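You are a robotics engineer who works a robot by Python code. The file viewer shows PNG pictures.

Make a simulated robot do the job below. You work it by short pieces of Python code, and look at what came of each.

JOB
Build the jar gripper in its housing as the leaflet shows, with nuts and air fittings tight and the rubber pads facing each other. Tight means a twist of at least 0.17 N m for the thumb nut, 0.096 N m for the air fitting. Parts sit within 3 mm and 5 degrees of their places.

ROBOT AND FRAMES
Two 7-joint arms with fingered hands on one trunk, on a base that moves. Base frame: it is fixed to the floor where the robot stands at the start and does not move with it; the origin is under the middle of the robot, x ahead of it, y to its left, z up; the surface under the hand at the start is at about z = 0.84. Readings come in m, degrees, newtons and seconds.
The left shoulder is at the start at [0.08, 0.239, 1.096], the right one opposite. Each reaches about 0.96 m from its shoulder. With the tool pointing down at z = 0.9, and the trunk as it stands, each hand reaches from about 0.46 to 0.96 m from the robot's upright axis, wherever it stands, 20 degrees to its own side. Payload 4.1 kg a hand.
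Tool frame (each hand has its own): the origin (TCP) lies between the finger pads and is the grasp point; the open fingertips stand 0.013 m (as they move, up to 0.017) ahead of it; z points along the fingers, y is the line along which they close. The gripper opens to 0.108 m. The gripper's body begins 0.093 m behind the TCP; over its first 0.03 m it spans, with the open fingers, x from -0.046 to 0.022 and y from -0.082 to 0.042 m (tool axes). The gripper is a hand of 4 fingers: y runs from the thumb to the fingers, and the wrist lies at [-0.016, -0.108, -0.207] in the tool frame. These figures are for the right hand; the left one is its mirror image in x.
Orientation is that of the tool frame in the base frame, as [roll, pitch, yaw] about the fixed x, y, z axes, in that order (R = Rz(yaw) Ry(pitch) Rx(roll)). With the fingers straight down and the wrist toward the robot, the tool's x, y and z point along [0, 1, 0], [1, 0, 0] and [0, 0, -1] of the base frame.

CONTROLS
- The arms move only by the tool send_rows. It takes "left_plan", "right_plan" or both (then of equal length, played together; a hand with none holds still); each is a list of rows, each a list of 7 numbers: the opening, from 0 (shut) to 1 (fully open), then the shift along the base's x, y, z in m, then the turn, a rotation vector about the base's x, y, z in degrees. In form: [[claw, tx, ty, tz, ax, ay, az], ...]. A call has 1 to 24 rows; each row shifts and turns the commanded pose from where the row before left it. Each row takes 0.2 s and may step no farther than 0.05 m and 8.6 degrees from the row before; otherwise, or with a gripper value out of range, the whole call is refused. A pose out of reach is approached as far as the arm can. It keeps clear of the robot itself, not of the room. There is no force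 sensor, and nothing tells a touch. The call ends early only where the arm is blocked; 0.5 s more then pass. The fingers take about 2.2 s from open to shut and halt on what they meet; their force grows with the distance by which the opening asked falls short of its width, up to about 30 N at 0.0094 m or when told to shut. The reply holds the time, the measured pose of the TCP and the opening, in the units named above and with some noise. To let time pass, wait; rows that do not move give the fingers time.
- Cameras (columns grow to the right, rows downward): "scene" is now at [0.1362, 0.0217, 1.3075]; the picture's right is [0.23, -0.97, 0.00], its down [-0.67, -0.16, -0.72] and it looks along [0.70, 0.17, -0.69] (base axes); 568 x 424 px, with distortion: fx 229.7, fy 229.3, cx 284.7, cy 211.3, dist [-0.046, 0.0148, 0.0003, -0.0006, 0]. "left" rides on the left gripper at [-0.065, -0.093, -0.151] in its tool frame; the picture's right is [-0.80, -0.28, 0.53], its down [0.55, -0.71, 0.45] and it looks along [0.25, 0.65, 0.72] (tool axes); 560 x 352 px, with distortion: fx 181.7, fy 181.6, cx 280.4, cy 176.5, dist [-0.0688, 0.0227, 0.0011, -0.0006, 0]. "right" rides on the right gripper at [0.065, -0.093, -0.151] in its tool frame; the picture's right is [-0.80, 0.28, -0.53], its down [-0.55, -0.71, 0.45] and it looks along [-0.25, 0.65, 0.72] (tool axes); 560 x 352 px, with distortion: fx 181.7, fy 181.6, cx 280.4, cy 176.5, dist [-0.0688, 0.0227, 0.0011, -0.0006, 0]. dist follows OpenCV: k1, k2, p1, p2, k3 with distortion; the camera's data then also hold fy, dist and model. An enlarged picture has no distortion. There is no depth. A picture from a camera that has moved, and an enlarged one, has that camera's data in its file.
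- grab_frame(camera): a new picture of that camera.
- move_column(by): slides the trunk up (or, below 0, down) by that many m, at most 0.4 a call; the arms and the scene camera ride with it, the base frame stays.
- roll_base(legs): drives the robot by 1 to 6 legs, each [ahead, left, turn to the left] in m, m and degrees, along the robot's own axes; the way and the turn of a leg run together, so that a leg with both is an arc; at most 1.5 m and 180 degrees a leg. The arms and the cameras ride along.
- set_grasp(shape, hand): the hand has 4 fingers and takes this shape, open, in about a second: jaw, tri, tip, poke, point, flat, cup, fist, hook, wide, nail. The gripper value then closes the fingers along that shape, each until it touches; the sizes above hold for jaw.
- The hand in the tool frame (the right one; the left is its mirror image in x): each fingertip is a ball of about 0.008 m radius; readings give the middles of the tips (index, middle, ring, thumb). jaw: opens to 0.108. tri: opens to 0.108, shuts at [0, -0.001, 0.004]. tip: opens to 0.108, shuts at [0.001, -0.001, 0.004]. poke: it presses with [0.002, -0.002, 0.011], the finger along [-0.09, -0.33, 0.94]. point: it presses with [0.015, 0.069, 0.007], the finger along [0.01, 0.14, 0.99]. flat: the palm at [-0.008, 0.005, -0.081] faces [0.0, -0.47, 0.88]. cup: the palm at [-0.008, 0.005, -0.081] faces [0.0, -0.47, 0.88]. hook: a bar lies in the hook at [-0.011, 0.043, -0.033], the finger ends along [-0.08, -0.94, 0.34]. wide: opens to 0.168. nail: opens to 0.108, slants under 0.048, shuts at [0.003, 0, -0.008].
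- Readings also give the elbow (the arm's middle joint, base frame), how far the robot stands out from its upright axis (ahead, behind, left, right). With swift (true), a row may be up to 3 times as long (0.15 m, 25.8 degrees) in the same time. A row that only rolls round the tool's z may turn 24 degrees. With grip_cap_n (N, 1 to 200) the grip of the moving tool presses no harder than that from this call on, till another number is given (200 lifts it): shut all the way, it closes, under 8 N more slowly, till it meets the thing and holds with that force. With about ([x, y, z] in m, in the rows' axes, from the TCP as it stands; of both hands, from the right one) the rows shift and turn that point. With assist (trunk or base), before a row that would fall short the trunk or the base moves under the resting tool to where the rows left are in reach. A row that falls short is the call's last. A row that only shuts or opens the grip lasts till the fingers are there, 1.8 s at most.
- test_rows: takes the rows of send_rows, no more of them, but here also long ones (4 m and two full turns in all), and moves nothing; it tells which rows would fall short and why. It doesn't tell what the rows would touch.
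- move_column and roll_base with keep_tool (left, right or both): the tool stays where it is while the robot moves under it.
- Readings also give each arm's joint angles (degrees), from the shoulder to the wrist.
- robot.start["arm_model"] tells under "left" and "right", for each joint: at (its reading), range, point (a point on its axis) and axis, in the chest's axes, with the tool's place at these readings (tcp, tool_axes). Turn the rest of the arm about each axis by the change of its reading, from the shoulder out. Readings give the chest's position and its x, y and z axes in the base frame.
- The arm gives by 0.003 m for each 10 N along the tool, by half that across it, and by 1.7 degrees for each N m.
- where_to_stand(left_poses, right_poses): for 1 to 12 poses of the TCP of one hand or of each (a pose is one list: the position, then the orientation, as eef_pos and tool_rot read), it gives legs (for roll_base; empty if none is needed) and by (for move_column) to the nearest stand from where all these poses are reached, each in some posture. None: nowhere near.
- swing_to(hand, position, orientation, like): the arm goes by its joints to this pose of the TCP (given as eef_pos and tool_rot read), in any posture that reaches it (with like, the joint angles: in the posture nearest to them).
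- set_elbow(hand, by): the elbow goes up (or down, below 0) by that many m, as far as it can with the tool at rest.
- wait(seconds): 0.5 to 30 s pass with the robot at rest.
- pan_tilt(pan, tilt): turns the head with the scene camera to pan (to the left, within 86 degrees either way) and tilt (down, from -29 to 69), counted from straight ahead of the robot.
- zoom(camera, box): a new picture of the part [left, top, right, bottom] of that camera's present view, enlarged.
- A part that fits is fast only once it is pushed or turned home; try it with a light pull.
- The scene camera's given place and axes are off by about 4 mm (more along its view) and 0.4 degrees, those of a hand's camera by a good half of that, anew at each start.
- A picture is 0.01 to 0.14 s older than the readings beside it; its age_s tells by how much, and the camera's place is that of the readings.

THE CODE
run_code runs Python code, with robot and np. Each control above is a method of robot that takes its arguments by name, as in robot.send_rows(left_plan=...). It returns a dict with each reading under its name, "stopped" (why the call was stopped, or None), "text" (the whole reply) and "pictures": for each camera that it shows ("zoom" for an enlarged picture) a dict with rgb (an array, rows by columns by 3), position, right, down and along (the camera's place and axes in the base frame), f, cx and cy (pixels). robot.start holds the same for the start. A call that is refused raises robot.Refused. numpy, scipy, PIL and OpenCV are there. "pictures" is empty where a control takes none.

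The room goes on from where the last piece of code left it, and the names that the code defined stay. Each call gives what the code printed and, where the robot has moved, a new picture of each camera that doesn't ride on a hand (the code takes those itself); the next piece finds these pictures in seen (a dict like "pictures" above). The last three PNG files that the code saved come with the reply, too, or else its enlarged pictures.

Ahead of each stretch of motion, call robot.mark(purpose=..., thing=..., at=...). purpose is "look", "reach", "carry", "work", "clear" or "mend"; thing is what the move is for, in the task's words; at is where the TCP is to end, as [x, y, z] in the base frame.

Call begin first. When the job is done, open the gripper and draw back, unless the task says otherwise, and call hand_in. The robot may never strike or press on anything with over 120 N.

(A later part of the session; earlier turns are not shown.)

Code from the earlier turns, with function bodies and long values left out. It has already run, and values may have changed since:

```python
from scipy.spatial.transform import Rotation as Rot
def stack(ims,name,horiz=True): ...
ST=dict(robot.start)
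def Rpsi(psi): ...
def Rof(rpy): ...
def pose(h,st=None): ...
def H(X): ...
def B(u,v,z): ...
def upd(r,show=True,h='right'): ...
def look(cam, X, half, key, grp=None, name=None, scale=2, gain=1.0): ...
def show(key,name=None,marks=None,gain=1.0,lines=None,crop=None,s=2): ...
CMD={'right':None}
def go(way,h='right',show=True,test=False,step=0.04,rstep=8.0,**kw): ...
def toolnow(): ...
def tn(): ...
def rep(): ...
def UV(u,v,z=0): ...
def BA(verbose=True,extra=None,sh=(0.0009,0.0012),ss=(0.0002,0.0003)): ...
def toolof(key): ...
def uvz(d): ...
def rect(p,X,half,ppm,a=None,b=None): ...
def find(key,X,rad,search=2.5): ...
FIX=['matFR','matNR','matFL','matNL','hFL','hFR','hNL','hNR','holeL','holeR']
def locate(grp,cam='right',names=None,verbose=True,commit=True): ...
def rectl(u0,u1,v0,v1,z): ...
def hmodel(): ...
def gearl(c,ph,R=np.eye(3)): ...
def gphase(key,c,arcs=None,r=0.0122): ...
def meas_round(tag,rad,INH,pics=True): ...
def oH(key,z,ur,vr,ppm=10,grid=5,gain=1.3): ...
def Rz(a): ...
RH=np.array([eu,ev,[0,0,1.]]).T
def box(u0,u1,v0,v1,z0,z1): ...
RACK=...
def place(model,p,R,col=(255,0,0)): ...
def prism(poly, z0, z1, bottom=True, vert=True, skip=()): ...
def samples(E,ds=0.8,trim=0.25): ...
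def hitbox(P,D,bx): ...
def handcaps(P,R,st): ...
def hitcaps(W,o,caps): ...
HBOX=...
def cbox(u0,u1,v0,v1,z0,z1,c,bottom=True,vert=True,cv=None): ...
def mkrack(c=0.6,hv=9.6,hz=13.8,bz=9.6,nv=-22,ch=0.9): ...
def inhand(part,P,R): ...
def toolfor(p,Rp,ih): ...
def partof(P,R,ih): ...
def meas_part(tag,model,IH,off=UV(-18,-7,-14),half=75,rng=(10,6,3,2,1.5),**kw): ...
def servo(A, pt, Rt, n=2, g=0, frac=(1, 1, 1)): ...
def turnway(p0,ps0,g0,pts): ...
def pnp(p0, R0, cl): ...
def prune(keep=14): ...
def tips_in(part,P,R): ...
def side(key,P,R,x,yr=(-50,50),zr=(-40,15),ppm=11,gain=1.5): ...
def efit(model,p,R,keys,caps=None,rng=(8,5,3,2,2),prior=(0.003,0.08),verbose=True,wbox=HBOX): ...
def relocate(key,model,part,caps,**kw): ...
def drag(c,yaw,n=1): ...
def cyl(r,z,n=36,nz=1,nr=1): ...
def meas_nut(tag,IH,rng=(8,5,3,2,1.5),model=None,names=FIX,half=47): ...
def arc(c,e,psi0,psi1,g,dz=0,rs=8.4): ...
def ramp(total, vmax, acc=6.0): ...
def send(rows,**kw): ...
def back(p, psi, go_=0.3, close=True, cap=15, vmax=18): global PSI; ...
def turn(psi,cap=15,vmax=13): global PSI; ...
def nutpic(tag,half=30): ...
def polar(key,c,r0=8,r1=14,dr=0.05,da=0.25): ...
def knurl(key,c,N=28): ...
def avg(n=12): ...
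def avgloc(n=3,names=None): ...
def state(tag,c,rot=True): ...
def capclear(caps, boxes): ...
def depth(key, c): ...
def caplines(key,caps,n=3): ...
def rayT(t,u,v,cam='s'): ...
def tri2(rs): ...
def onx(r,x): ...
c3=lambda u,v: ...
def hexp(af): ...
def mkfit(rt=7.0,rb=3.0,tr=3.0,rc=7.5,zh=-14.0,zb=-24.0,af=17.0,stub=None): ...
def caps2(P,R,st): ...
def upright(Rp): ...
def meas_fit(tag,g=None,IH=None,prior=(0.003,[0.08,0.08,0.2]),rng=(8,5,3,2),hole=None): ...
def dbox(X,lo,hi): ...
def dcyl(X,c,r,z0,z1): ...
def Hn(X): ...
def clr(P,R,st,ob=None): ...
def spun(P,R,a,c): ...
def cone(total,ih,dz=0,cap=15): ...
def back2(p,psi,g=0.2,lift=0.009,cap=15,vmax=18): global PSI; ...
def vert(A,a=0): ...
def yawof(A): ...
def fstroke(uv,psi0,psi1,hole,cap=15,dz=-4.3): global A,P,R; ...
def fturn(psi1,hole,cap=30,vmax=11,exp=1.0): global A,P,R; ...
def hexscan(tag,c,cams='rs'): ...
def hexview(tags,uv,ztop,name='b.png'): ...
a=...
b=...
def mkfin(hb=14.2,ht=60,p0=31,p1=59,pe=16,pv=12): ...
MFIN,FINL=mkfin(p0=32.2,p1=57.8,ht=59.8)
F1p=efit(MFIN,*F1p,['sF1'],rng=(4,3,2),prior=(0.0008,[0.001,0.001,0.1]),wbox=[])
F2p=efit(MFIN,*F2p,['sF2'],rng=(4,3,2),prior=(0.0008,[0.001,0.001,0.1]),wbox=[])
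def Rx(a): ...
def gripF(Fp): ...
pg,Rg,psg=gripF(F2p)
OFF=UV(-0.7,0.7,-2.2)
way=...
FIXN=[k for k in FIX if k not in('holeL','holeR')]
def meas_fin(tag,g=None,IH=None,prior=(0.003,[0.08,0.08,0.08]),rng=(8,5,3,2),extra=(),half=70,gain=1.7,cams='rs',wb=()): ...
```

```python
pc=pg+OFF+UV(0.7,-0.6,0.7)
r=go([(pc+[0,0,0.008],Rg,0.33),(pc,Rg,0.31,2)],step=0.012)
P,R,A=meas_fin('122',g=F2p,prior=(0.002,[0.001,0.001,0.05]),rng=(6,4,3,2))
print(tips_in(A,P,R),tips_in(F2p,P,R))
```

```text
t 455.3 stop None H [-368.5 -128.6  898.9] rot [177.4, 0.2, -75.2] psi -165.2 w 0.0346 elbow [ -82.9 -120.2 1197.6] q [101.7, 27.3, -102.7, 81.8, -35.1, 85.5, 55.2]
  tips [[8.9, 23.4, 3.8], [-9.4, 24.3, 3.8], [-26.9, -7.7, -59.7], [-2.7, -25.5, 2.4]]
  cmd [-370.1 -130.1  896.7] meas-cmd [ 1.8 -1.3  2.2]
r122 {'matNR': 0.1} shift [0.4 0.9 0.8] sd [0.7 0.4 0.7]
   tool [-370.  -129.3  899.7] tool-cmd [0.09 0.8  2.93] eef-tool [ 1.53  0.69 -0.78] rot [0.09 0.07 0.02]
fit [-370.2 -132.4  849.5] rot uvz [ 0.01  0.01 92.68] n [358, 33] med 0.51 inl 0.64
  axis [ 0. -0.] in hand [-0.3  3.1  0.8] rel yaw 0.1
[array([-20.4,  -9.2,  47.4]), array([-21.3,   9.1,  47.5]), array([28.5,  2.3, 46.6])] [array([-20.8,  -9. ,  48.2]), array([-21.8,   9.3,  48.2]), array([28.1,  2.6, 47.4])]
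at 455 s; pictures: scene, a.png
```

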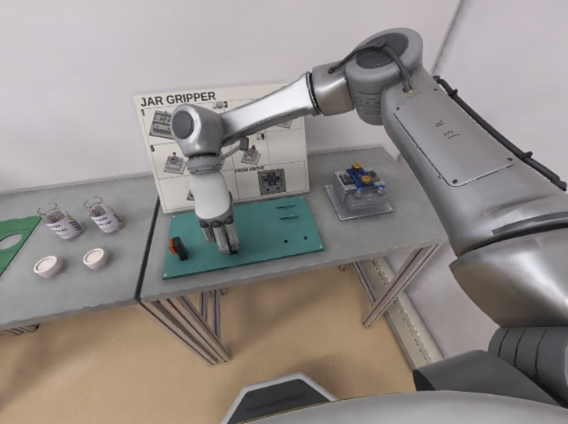

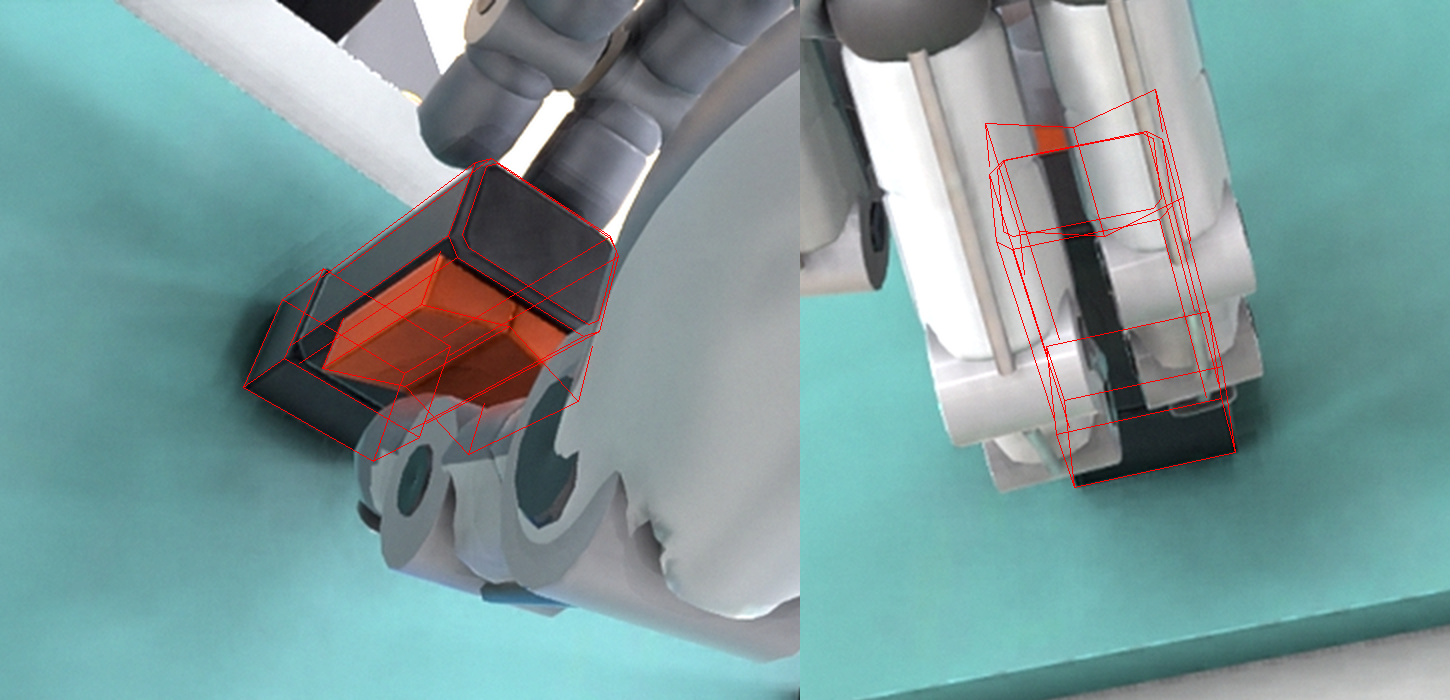

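```python
pc=pc+UV(0,-1.0,-0.8)
r=go([(pc,Rg,0.29,1)],show=False)
r=send([[0,0,0,0,0,0,0]],grip_cap_n=20);CMD['right']=(*CMD['right'][:2],0);upd(r)
if 0.012<ST['right_grip_width']<0.022:
    robot.mark(purpose='carry',thing='black finger',at=list(map(float,B(-37.1,0,958))))
    r=go([(pc+[0,0,0.008],Rg,0,1),(pc+[0,0,0.035],Rg,0,2)])
    P,R=pose('right');IH=(np.array([0,0.0018,0.0495])+Rx(2.5)@[0,0,0]*0,Rg.T@F2p[1]);IH=inhand(F2p,pg,Rg)
    P,R,A=meas_fin('123',IH=IH);print(tips_in(A,P,R))
```

```text
t 457.1 stop None H [-369.3 -130.9  899.2] rot [177.4, 0.2, -75.2] psi -165.2 w 0.0144 elbow [ -80.5 -120.1 1197.3] q [101.6, 27.3, -102.7, 82.1, -35.2, 85.2, 55.4]
  tips [[9.0, 13.2, 4.9], [-9.7, 14.7, 4.1], [-27.3, -7.0, -61.6], [-0.3, -17.7, 3.2]]
t 458.3 stop None H [-366.9 -131.1  932.8] rot [177.4, 0.3, -75.2] psi -165.2 w 0.013 elbow [ -77.  -125.8 1213.9] q [104.0, 28.7, -101.0, 82.4, -33.6, 87.8, 56.4]
  tips [[9.0, 13.2, 4.9], [-10.4, 13.9, 3.8], [-27.9, -4.9, -70.5], [0.2, -16.6, 2.8]]
  cmd [-370.1 -131.1  930.9] meas-cmd [ 0.7 -3.2  1.9]
r123 {'matNR': 0.0} shift [-0.2  0.  -0.2] sd [0.6 0.3 0.6]
   tool [-368.8 -130.5  932.8] tool-cmd [1.3  0.61 1.83] eef-tool [ 1.93 -0.61  0.02] rot [ 0.2   0.13 -0.03]
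fit [-370.4 -131.8  885.3] rot uvz [-0.28  2.22 91.3 ] n [284, 57] med 0.37 inl 0.78
  axis [2.2 0.3] in hand [ 0.3  1.2 -1.9] rel yaw -1.2
[array([-12.1,  -9.2,  43.5]), array([-13.1,  10.2,  44. ]), array([17.6,  0.2, 44.1])]
at 458 s; pictures: scene, a.png
```

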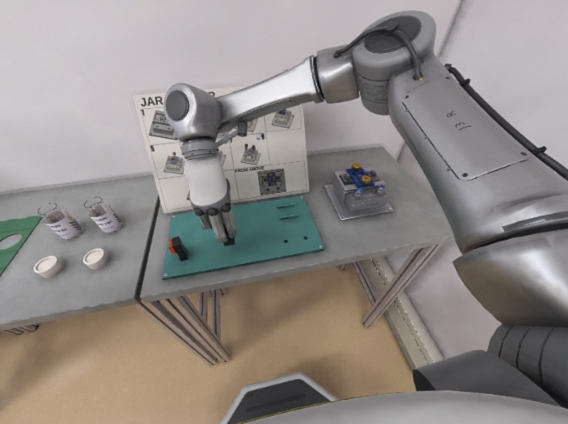

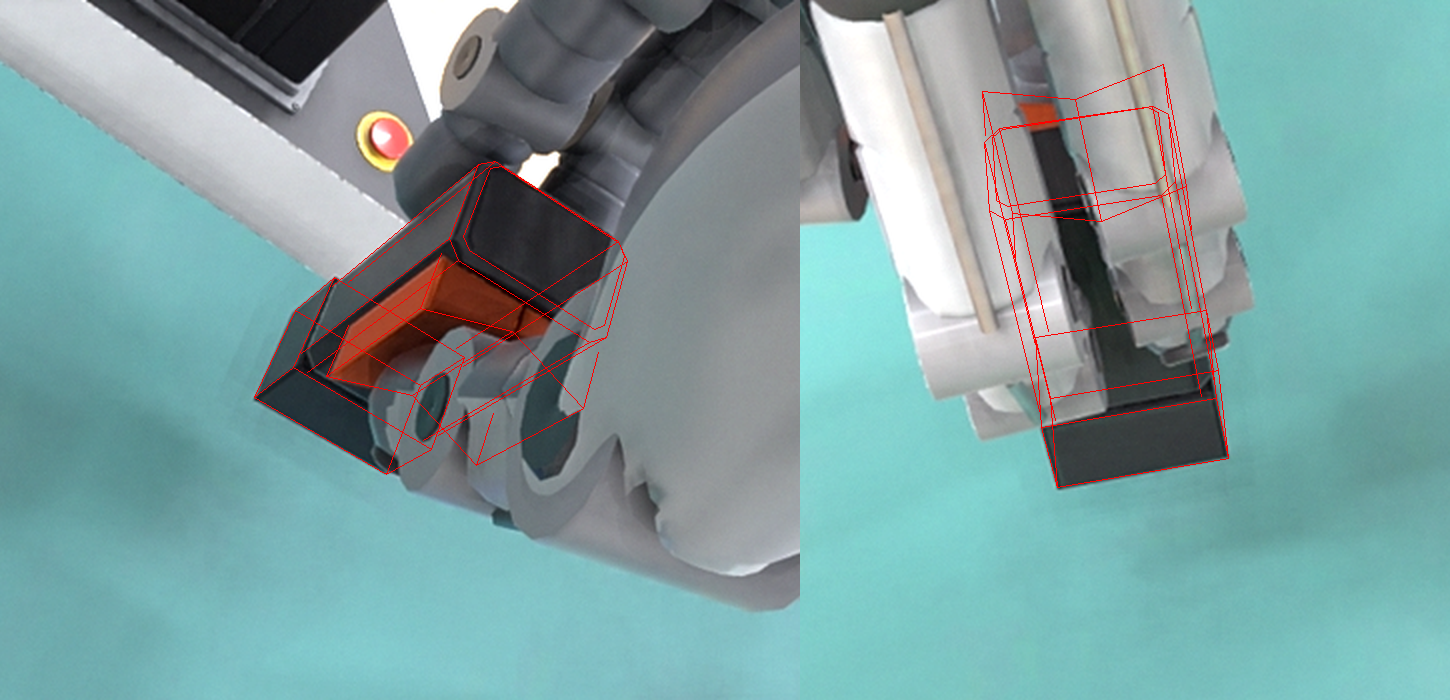

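```python
print(len(RACK));
def mkten():
    E=prism([(-4,-7),(4,-7),(4,7),(-4,7)],0,10.5,bottom=True)+prism([(-3.5,-6),(3.5,-6),(3.5,6),(-3.5,6)],13,13.9,bottom=False,vert=False)
    E=[e for e in E if not(abs(e[0][2]-10.5)<.01 and abs(e[1][2]-10.5)<.01)]
    return (samples(E,0.5),[(-3.7,3.7,-6.5,6.5,0,13.7)]),[[a,b] for a,b,_,_ in E]
MTEN,TENL=mkten()
TL=efit(MTEN,B(-38.9,0,908.7),RH,['sT'],rng=(5,3,2),prior=([0.002,0.002,0.0002],[0.001,0.001,0.03]),wbox=[]) if False else efit(MTEN,B(-38.9,0,908.7),RH,['sT'],rng=(5,3,2),prior=(np.array([0.002,0.002,0.0002]),[0.001,0.001,0.03]),wbox=[])
show('sT','b.png',s=4,gain=1.4,lines=place(TENL,*TL),crop=(350,600,950,1200))
IH=inhand(A,P,R)
pt,Rt=toolfor(B(-39.2,0,930),RH,IH);print(H(pt),np.degrees(np.arctan2(Rt[1,1],Rt[0,1])))
p0,R0,_=CMD['right']
def mid(t):return Rot.from_rotvec(Rot.from_matrix(Rt@R0.T).as_rotvec()*t).as_matrix()@R0
OFF=UV(-2.2,0.3,-2.0)
way=[(p0+UV(20,8,30),mid(0.06),0),(B(-290,-105,985),mid(0.25),0),(B(-90,-15,997),mid(0.9),0),(pt+OFF+UV(-8,-2,10),Rt,0),(pt+OFF,Rt,0,2)]
go(way,test=True)
```

```text
11
fit [-38.8   0.3 908.7] rot uvz [-0.   0.   0.4] n [81] med 0.04 inl 0.98
[-38.1   0.2 977.5] 103.3210644169557
16 every row is in reach
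right fingertips at the last pose, as now bent (base frame): [[0.651, -0.015, 0.974], [0.669, -0.01, 0.975], [0.693, -0.027, 1.048], [0.667, -0.043, 0.975]]
at 458 s; pictures: scene, b.png
```

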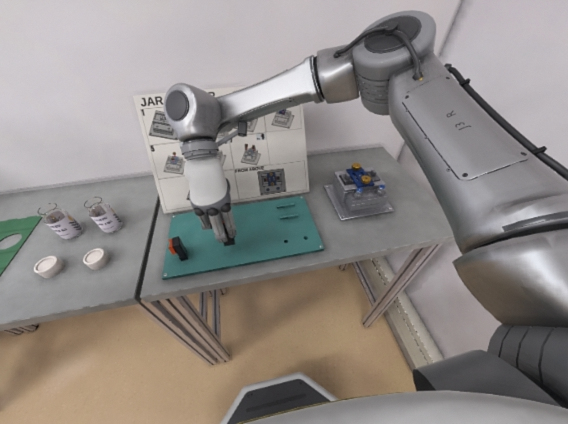

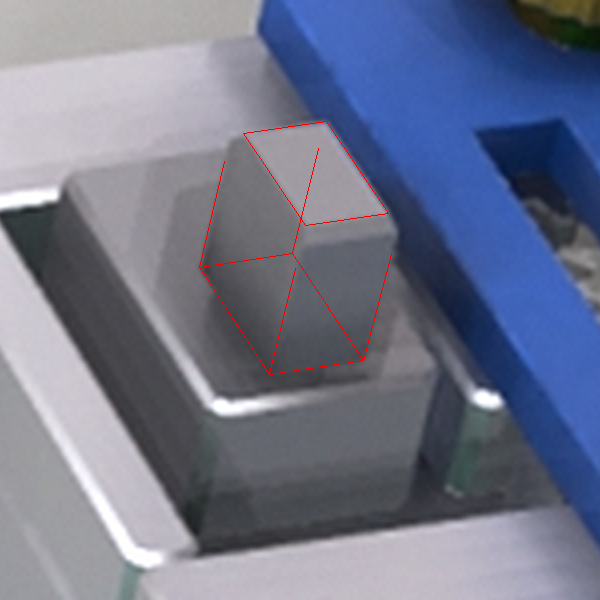

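```python
r=go(way)
WB=HBOX+[(-12,12,-42,-18,911,927.3),(-12,12,18,42,911,927.3)]
P,R,A=meas_fin('124',IH=IH,extra=place(TENL,*TL,col=(0,255,0)),wb=WB);print(tips_in(A,P,R))
```

```text
t 462.8 stop None H [-38.7  -0.1 977.1] rot [177.6, -1.6, -166.4] psi 103.5 w 0.0129 elbow [ 198.8 -287.6 1236.3] q [100.2, 78.0, -112.1, 85.7, -25.2, 66.0, 91.3]
  tips [[9.0, 13.2, 4.9], [-8.3, 13.0, 3.4], [-27.1, -4.1, -70.6], [0.2, -16.6, 2.8]]
  cmd [-40.3   0.5 975.5] meas-cmd [-0.2 -1.7  1.6]
r124 {'matFR': 0.6, 'matNR': 0.2, 'matFL': 0.3, 'matNL': 0.3, 'hFR': 0.6, 'hNR': 0.6} shift [0.9 0.4 0.4] sd [0.3 0.3 0.1]
   tool [-37.3   1.8 978.2] tool-cmd [2.94 1.31 2.62] eef-tool [-1.35 -1.9  -1.06] rot [ 0.02 -0.32  0.27]
fit [-38.5   0.8 930.2] rot uvz [-0.94 -0.63  1.57] n [285, 385] med 0.49 inl 0.64
  axis [-0.6  0.9] in hand [ 0.2  1.8 -1.5] rel yaw 0.1
[array([-11.7,  -8.9,  43.8]), array([-11.4,   8.5,  45.1]), array([18.2, -0.1, 44.3])]
at 463 s; pictures: scene, a.png
```

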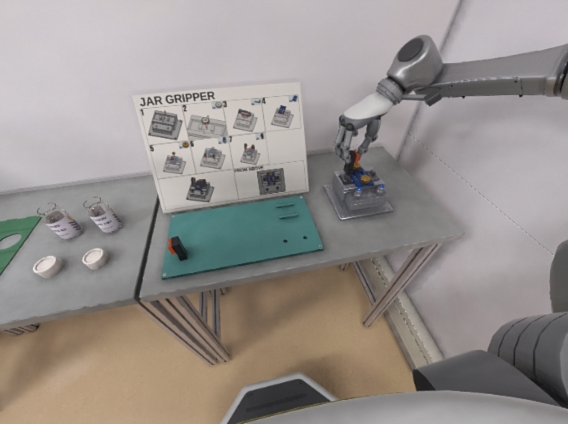

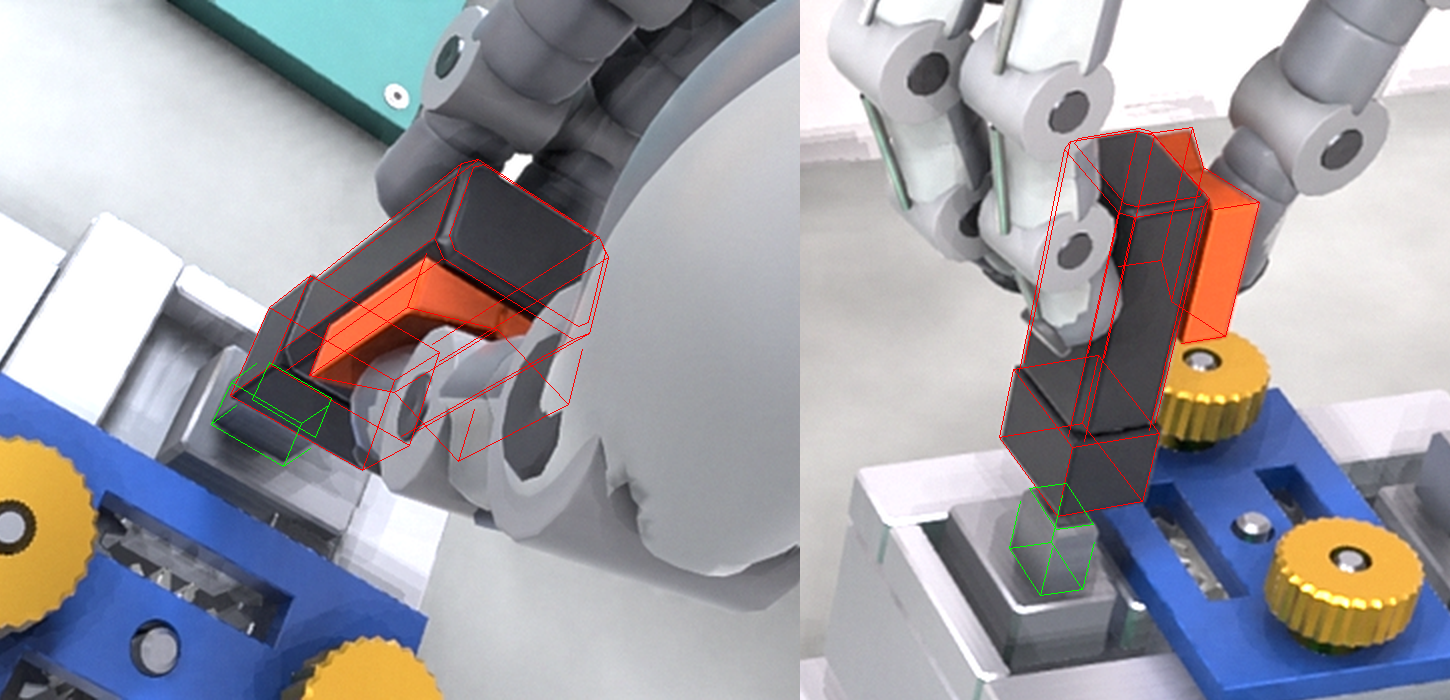

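```python
IH=inhand(A,P,R)
r=servo(A,B(-38.8,0.3,924.2),RH@Rz(0.4),n=2)
P,R,A=meas_fin('125',IH=IH,extra=place(TENL,*TL,col=(0,255,0)),wb=WB)
```

```text
t 463.7 stop None H [-38.4  -1.7 973. ] rot [177.1, -1.2, -167.7] psi 102.2 w 0.0126 elbow [ 200.6 -291.1 1234. ] q [99.4, 78.9, -111.9, 87.1, -25.1, 63.9, 91.5]
  tips [[11.0, 13.0, 5.4], [-7.8, 15.9, 4.5], [-27.1, -4.1, -70.6], [0.2, -16.6, 2.8]]
  cmd [-40.   -0.7 969.5] meas-cmd [-0.6 -1.8  3.5]
r125 {'matFR': 0.5, 'matNR': 0.3, 'matFL': 0.4, 'matNL': 0.8, 'hFR': 1.4, 'hNR': 0.9} shift [0.1 1.2 0.8] sd [0.3 0.3 0.1]
   tool [-37.5  -0.1 972.6] tool-cmd [2.52 0.57 3.11] eef-tool [-0.87 -1.51  0.38] rot [-0.12  0.05  0.15]
fit [-38.8  -1.7 924.5] rot uvz [-1.05 -0.47  1.78] n [292, 382] med 0.52 inl 0.67
  axis [-0.5  1.1] in hand [ 0.6  1.8 -1.3] rel yaw 1.6
at 464 s; pictures: scene, a.png
```

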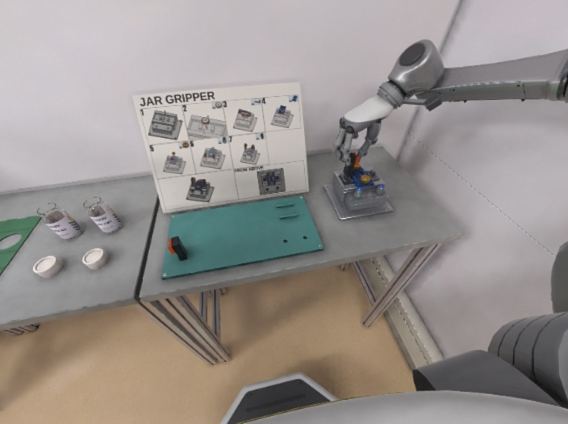

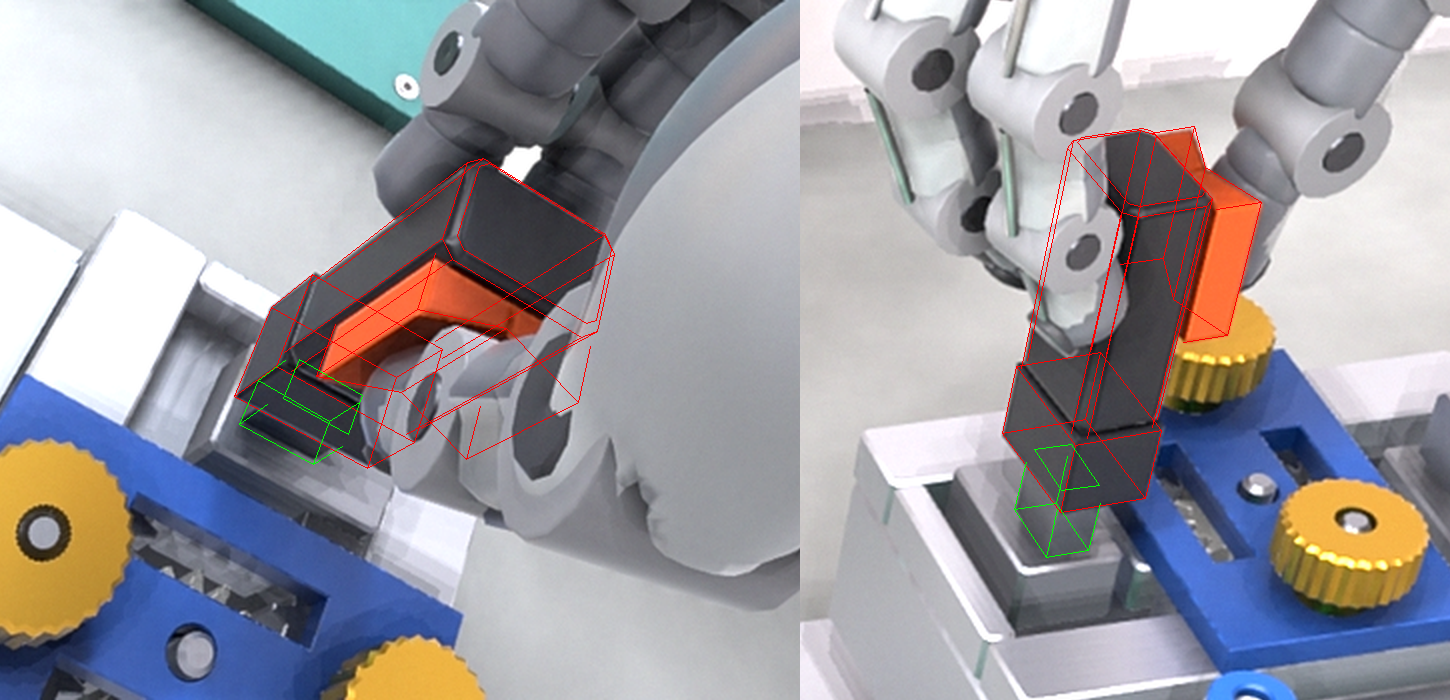

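```python
IH=inhand(A,P,R)
p,Rc,_=CMD['right']
r=go([(p+UV(0,1.8,-0.5),Rc,0,2)])
P,R,A=meas_fin('126',IH=IH,extra=place(TENL,*TL,col=(0,255,0)),wb=WB)
```

```text
t 464.6 stop None H [-38.4   1.2 974. ] rot [177.1, -1.2, -167.7] psi 102.2 w 0.0127 elbow [ 203.2 -288.6 1234.5] q [99.4, 78.7, -111.9, 86.9, -25.0, 64.0, 91.4]
  tips [[11.0, 13.0, 5.4], [-8.5, 13.8, 3.9], [-27.1, -4.1, -70.6], [0.2, -16.6, 2.8]]
  cmd [-40.    1.1 969. ] meas-cmd [ 0.5 -1.6  5. ]
r126 {'matFR': 0.6, 'matNR': 0.5, 'matFL': 0.4, 'matNL': 0.0, 'hFR': 0.9, 'hNR': 0.6} shift [0.6 1.9 0.9] sd [0.2 0.2 0.1]
   tool [-37.8   1.2 972.4] tool-cmd [2.23 0.08 3.4 ] eef-tool [-0.58  0.04  1.6 ] rot [-0.1   0.08  0.16]
fit [-39.2   0.1 924.1] rot uvz [-0.79 -0.4   1.64] n [287, 373] med 0.52 inl 0.63
  axis [-0.4  0.8] in hand [ 0.4  1.8 -1.1] rel yaw 1.4
at 465 s; pictures: scene, a.png
```

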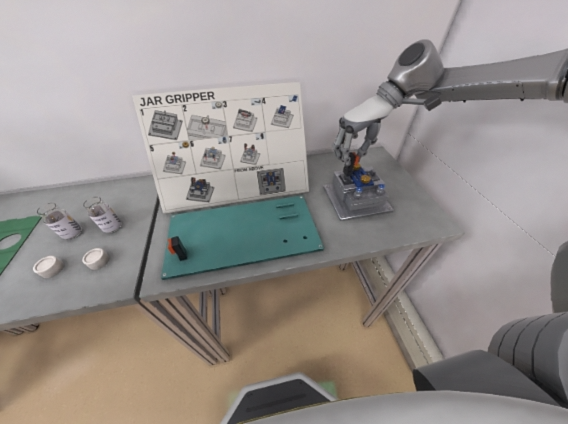

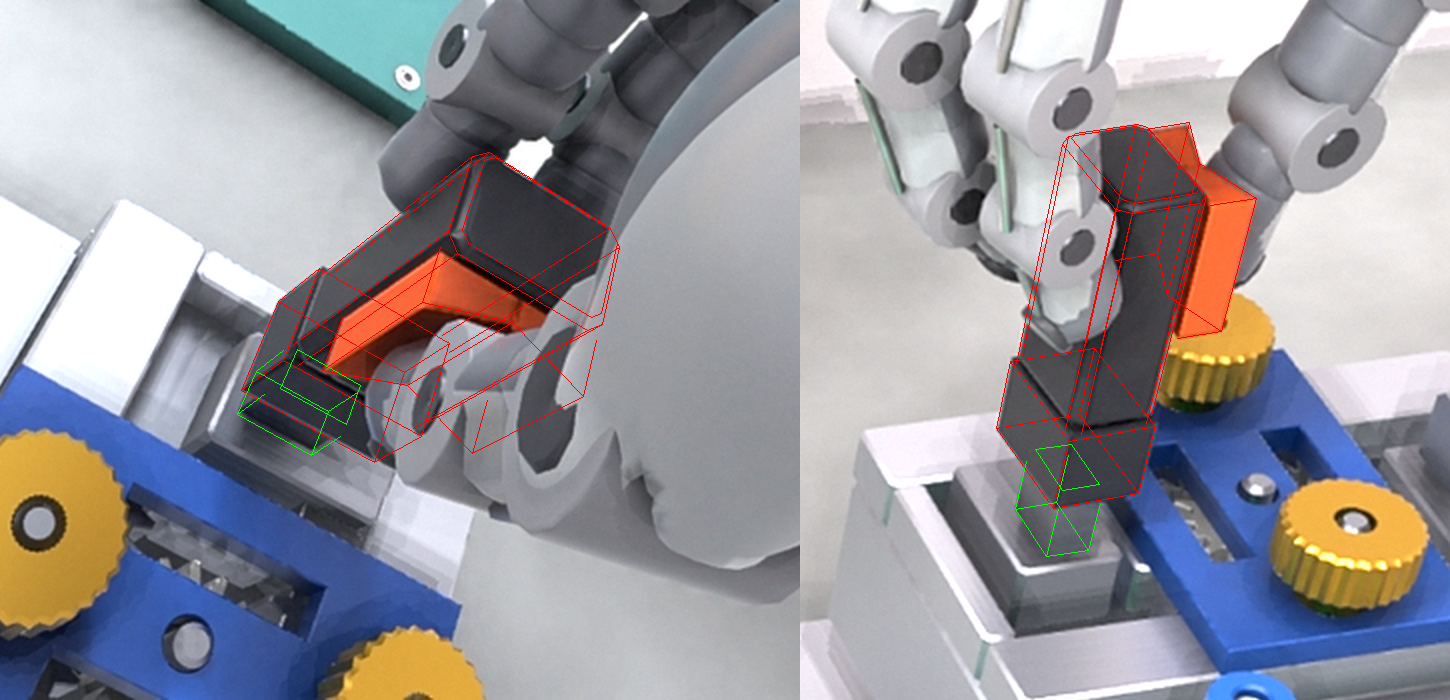

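```python
IH=inhand(A,P,R)
p,Rc,_=CMD['right']
r=go([(p+UV(0.3,0.1,-8),Rc,0,4)])
P,R,A=meas_fin('127',IH=IH,extra=place(TENL,*TL,col=(0,255,0)),wb=WB)
```

```text
t 465.9 stop None H [-37.1  -0.1 964.1] rot [176.9, -1.1, -167.7] psi 102.2 w 0.0127 elbow [ 203.5 -287.5 1229.6] q [98.4, 78.7, -111.8, 87.0, -25.1, 63.3, 90.8]
  tips [[9.8, 13.1, 4.6], [-10.2, 13.7, 3.8], [-27.1, -4.1, -70.6], [0.2, -16.6, 2.8]]
  cmd [-39.7   1.2 961. ] meas-cmd [-0.7 -2.8  3.1]
r127 {'matNR': 0.6, 'matFL': 0.3, 'matNL': 0.1, 'hFR': 0.6, 'hNR': 0.3} shift [-0.2 -0.5  0. ] sd [0.2 0.2 0.1]
   tool [-36.9   0.9 963.6] tool-cmd [ 2.89 -0.24  2.6 ] eef-tool [-0.28 -1.03  0.49] rot [-0.08  0.13  0.15]
fit [-38.8  -0.  915.6] rot uvz [-0.89  0.29  0.81] n [283, 365] med 0.48 inl 0.7
  axis [0.3 0.9] in hand [ 0.2  1.8 -1.4] rel yaw 0.6
at 466 s; pictures: scene, a.png
```

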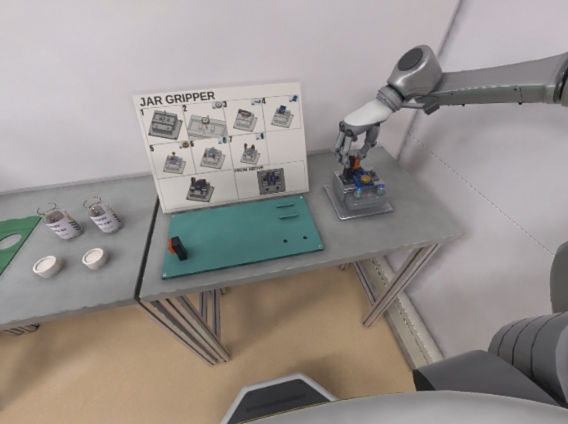

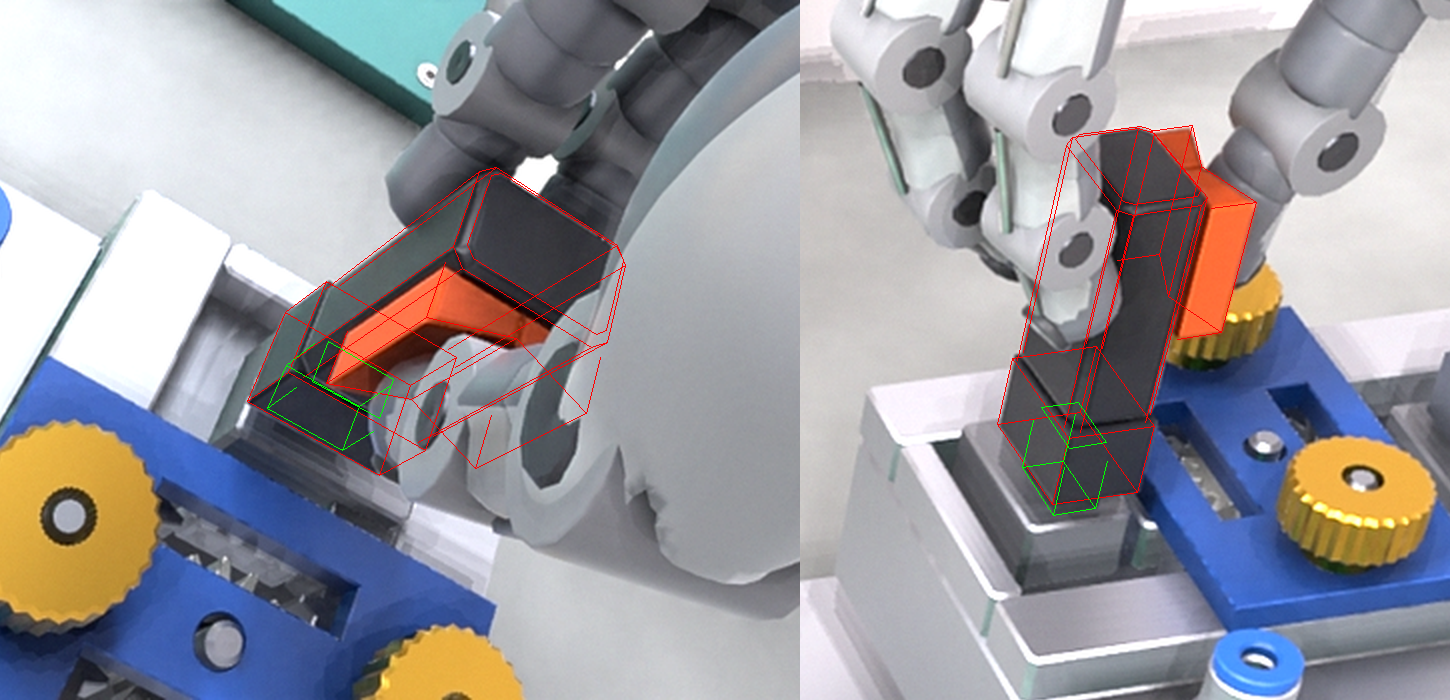

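```python
IH=inhand(A,P,R)
p,Rc,_=CMD['right']
robot.mark(purpose='work',thing='black finger',at=list(map(float,B(-37,0,957))))
r=go([(p+UV(-0.3,-0.5,-12),Rc,0,6)],grip_cap_n=26)
P,R,A=meas_fin('128',g=(B(-38.8,0.2,910),A[1]),extra=place(TENL,*TL,col=(0,255,0)),wb=WB)
```

```text
t 467.6 stop None H [-37.9  -0.9 956.7] rot [177.0, -0.9, -167.7] psi 102.3 w 0.0119 elbow [ 202.8 -289.  1227.8] q [98.9, 78.3, -113.7, 87.4, -24.1, 62.1, 89.6]
  tips [[9.8, 13.1, 4.6], [-8.8, 14.2, 4.3], [-27.1, -4.1, -70.6], [0.2, -16.6, 2.8]]
  cmd [-40.    0.7 949. ] meas-cmd [-1.1 -2.4  7.7]
r128 {'matNR': 0.2, 'matFL': 0.5, 'matNL': 0.1, 'hFR': 0.5, 'hNR': 0.5} shift [0.5 0.2 0.3] sd [0.2 0.2 0.1]
   tool [-37.7   0.5 956.9] tool-cmd [ 2.37 -0.21  7.91] eef-tool [-0.26 -1.41 -0.22] rot [-0.05 -0.02  0.09]
fit [-38.8   0.1 909.7] rot uvz [ 0.07 -0.4  -0.19] n [288, 381] med 0.46 inl 0.68
  axis [-0.4 -0.1] in hand [ 0.4  1.6 -2.2] rel yaw -0.3
at 468 s; pictures: scene, a.png
```

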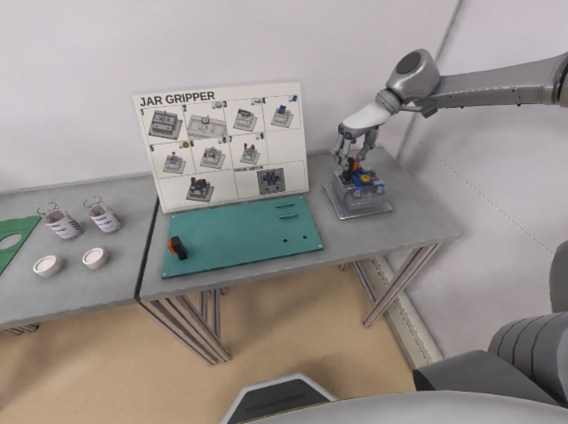

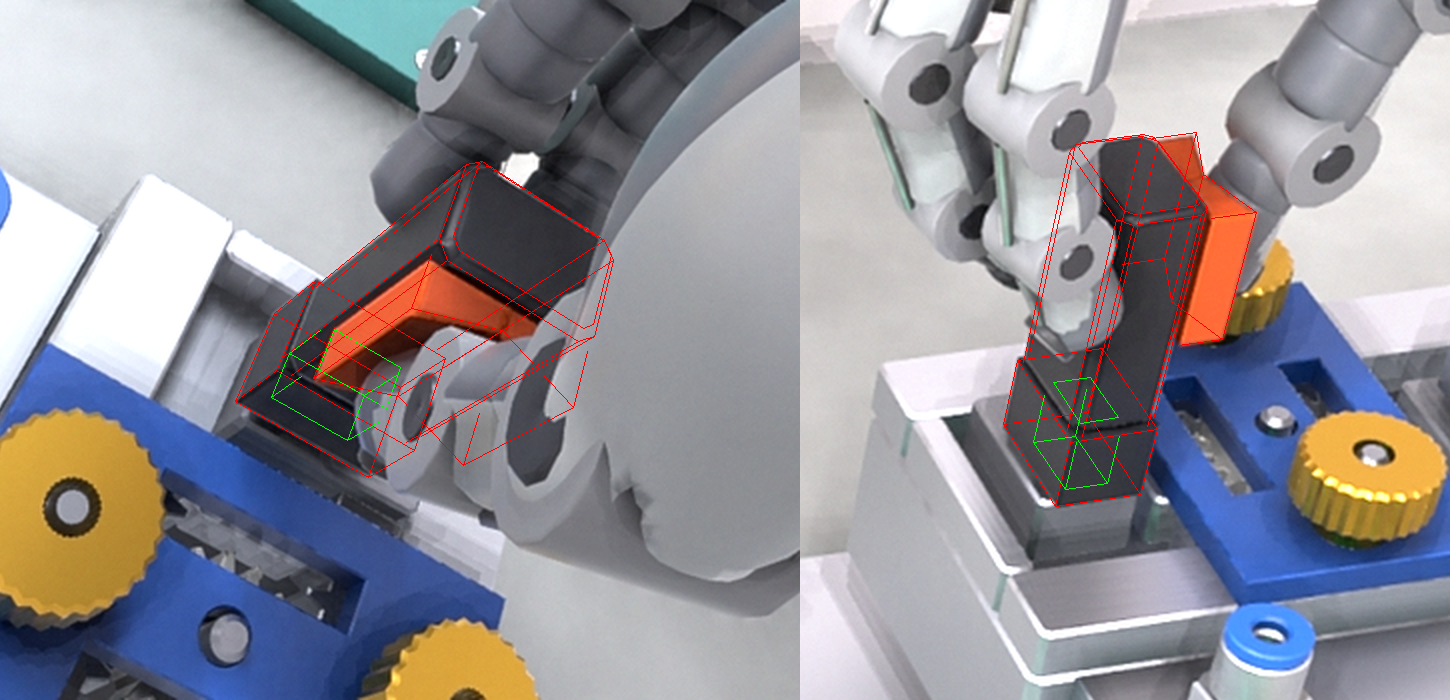

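```python
A1=A
look('scene',B(-38.8,-8,912),14,'s128z','s128')
As=efit(MFIN,*A,['s128'],caps2(P,R,ST),rng=(3,2),prior=(np.array([0.0002,0.0002,0.003]),[0.01,0.01,0.02]),wbox=WB)
p,Rc,_=CMD['right']
r=go([(p+UV(0,0,7.2),Rc,0,3)])
P,R,A=meas_fin('129',g=A,extra=place(TENL,*TL,col=(0,255,0)),wb=WB)
look('scene',B(-38.8,-8,912),14,'s129z','s129')
As=efit(MFIN,*A,['s129'],caps2(P,R,ST),rng=(3,2),prior=(np.array([0.0002,0.0002,0.003]),[0.01,0.01,0.02]),wbox=WB)
stack([show('s128z',s=1,gain=1.8),show('s129z',s=1,gain=1.8)],'b.png')
```

```text
fit [-38.8   0.1 909.6] rot uvz [-0.06 -0.37 -0.19] n [379] med 0.47 inl 0.66
t 468.7 stop None H [-38.4   1.1 958.3] rot [177.2, -1.0, -167.6] psi 102.4 w 0.0118 elbow [ 201.6 -287.9 1231.9] q [99.1, 78.4, -113.6, 87.2, -24.2, 62.5, 89.9]
  tips [[9.9, 13.9, 4.9], [-8.8, 14.2, 4.3], [-27.1, -4.1, -70.6], [0.2, -16.6, 2.8]]
  cmd [-40.    0.7 956.2] meas-cmd [ 0.8 -1.5  2.1]
r129 {'matFR': 0.3, 'matNR': 0.2, 'hFR': 0.5, 'hNR': 0.3} shift [-0.6  1.1  0.2] sd [0.2 0.3 0.1]
   tool [-37.4   1.5 958.6] tool-cmd [2.61 0.86 2.37] eef-tool [-0.98 -0.44 -0.28] rot [-0.06  0.08  0.16]
fit [-39.2   0.5 910.3] rot uvz [-1.37 -0.18 -0.44] n [286, 382] med 0.45 inl 0.73
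  axis [-0.2  1.4] in hand [-0.1  2.  -1.1] rel yaw -0.6
fit [-39.2   0.5 910.5] rot uvz [-1.11 -0.39 -0.73] n [381] med 0.41 inl 0.74
at 469 s; pictures: scene, a.png, b.png
```

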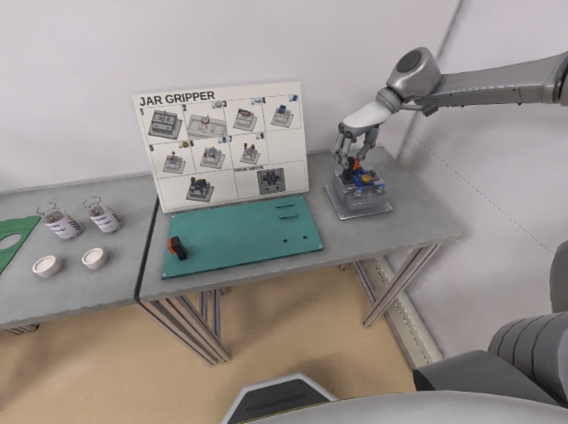

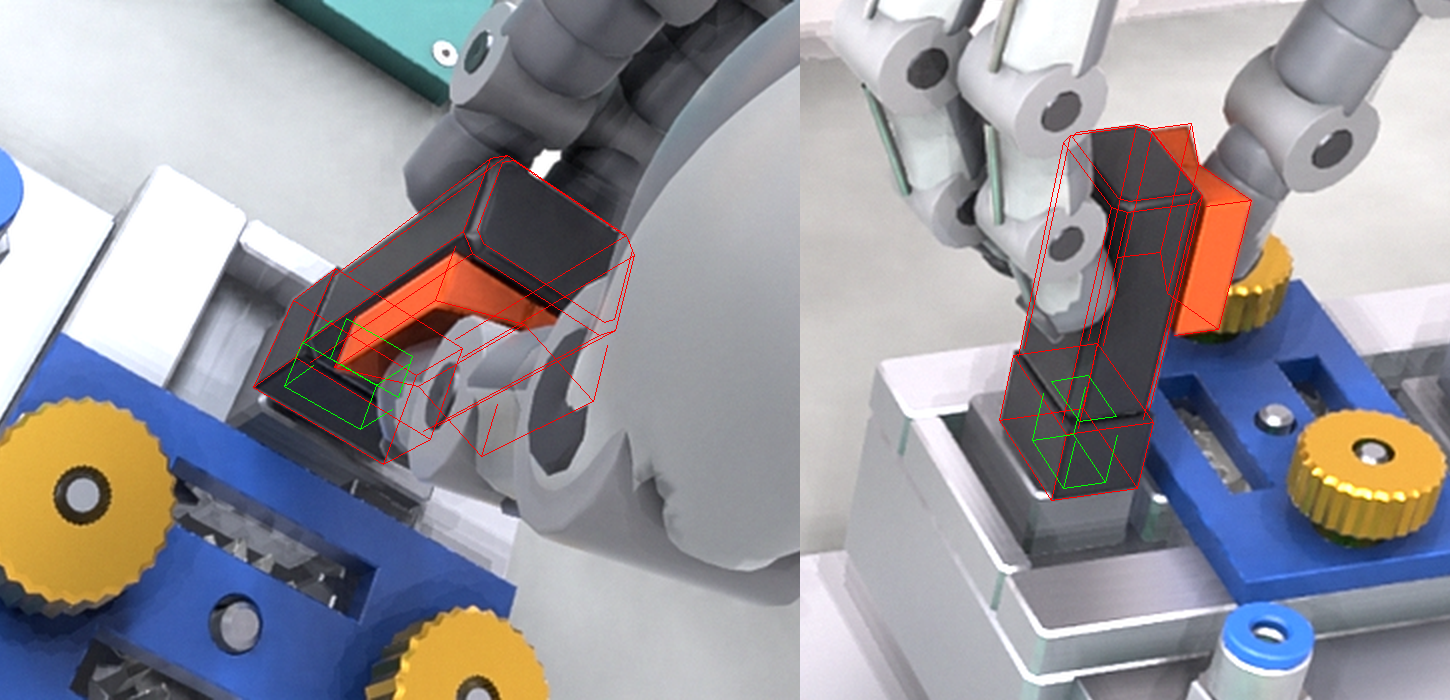

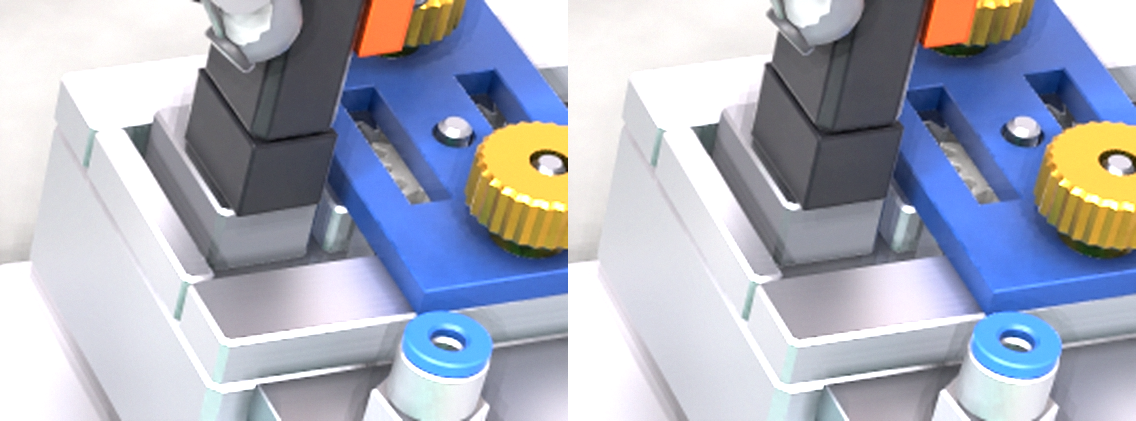

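```python
p,Rc,_=CMD['right']
r=go([(p+UV(0,-0.4,2.2),Rc,0,2)])
P,R,A=meas_fin('130',g=A,extra=place(TENL,*TL,col=(0,255,0)),wb=WB)
look('scene',B(-38.8,-8,912),14,'s130z','s130')
stack([show(k,s=3,gain=1.5,crop=(400,350,1100,850)) for k in ('s128z','s130z')],'b.png')
```

```text
t 469.6 stop None H [-38.2   0.6 958.6] rot [177.0, -1.1, -167.5] psi 102.4 w 0.012 elbow [ 206.6 -288.5 1230.1] q [99.2, 78.6, -113.5, 87.5, -24.3, 62.5, 89.9]
  tips [[9.9, 13.9, 4.9], [-8.8, 14.2, 4.3], [-27.1, -4.1, -70.6], [0.2, -16.6, 2.8]]
  cmd [-40.    0.3 958.4] meas-cmd [ 0.7 -1.7  0.2]
r130 {'matFR': 0.2, 'matNR': 0.3, 'hFR': 0.5, 'hNR': 0.4} shift [-0.7  1.1  0.2] sd [0.2 0.3 0.1]
   tool [-37.2   0.9 958.9] tool-cmd [2.85 0.63 0.54] eef-tool [-1.03 -0.35 -0.34] rot [-0.02  0.1   0.21]
fit [-39.2   0.3 910.4] rot uvz [-1.2   0.07 -1.23] n [282, 384] med 0.44 inl 0.7
  axis [0.1 1.2] in hand [-0.4  2.  -0.9] rel yaw -1.5
at 470 s; pictures: scene, a.png, b.png
```

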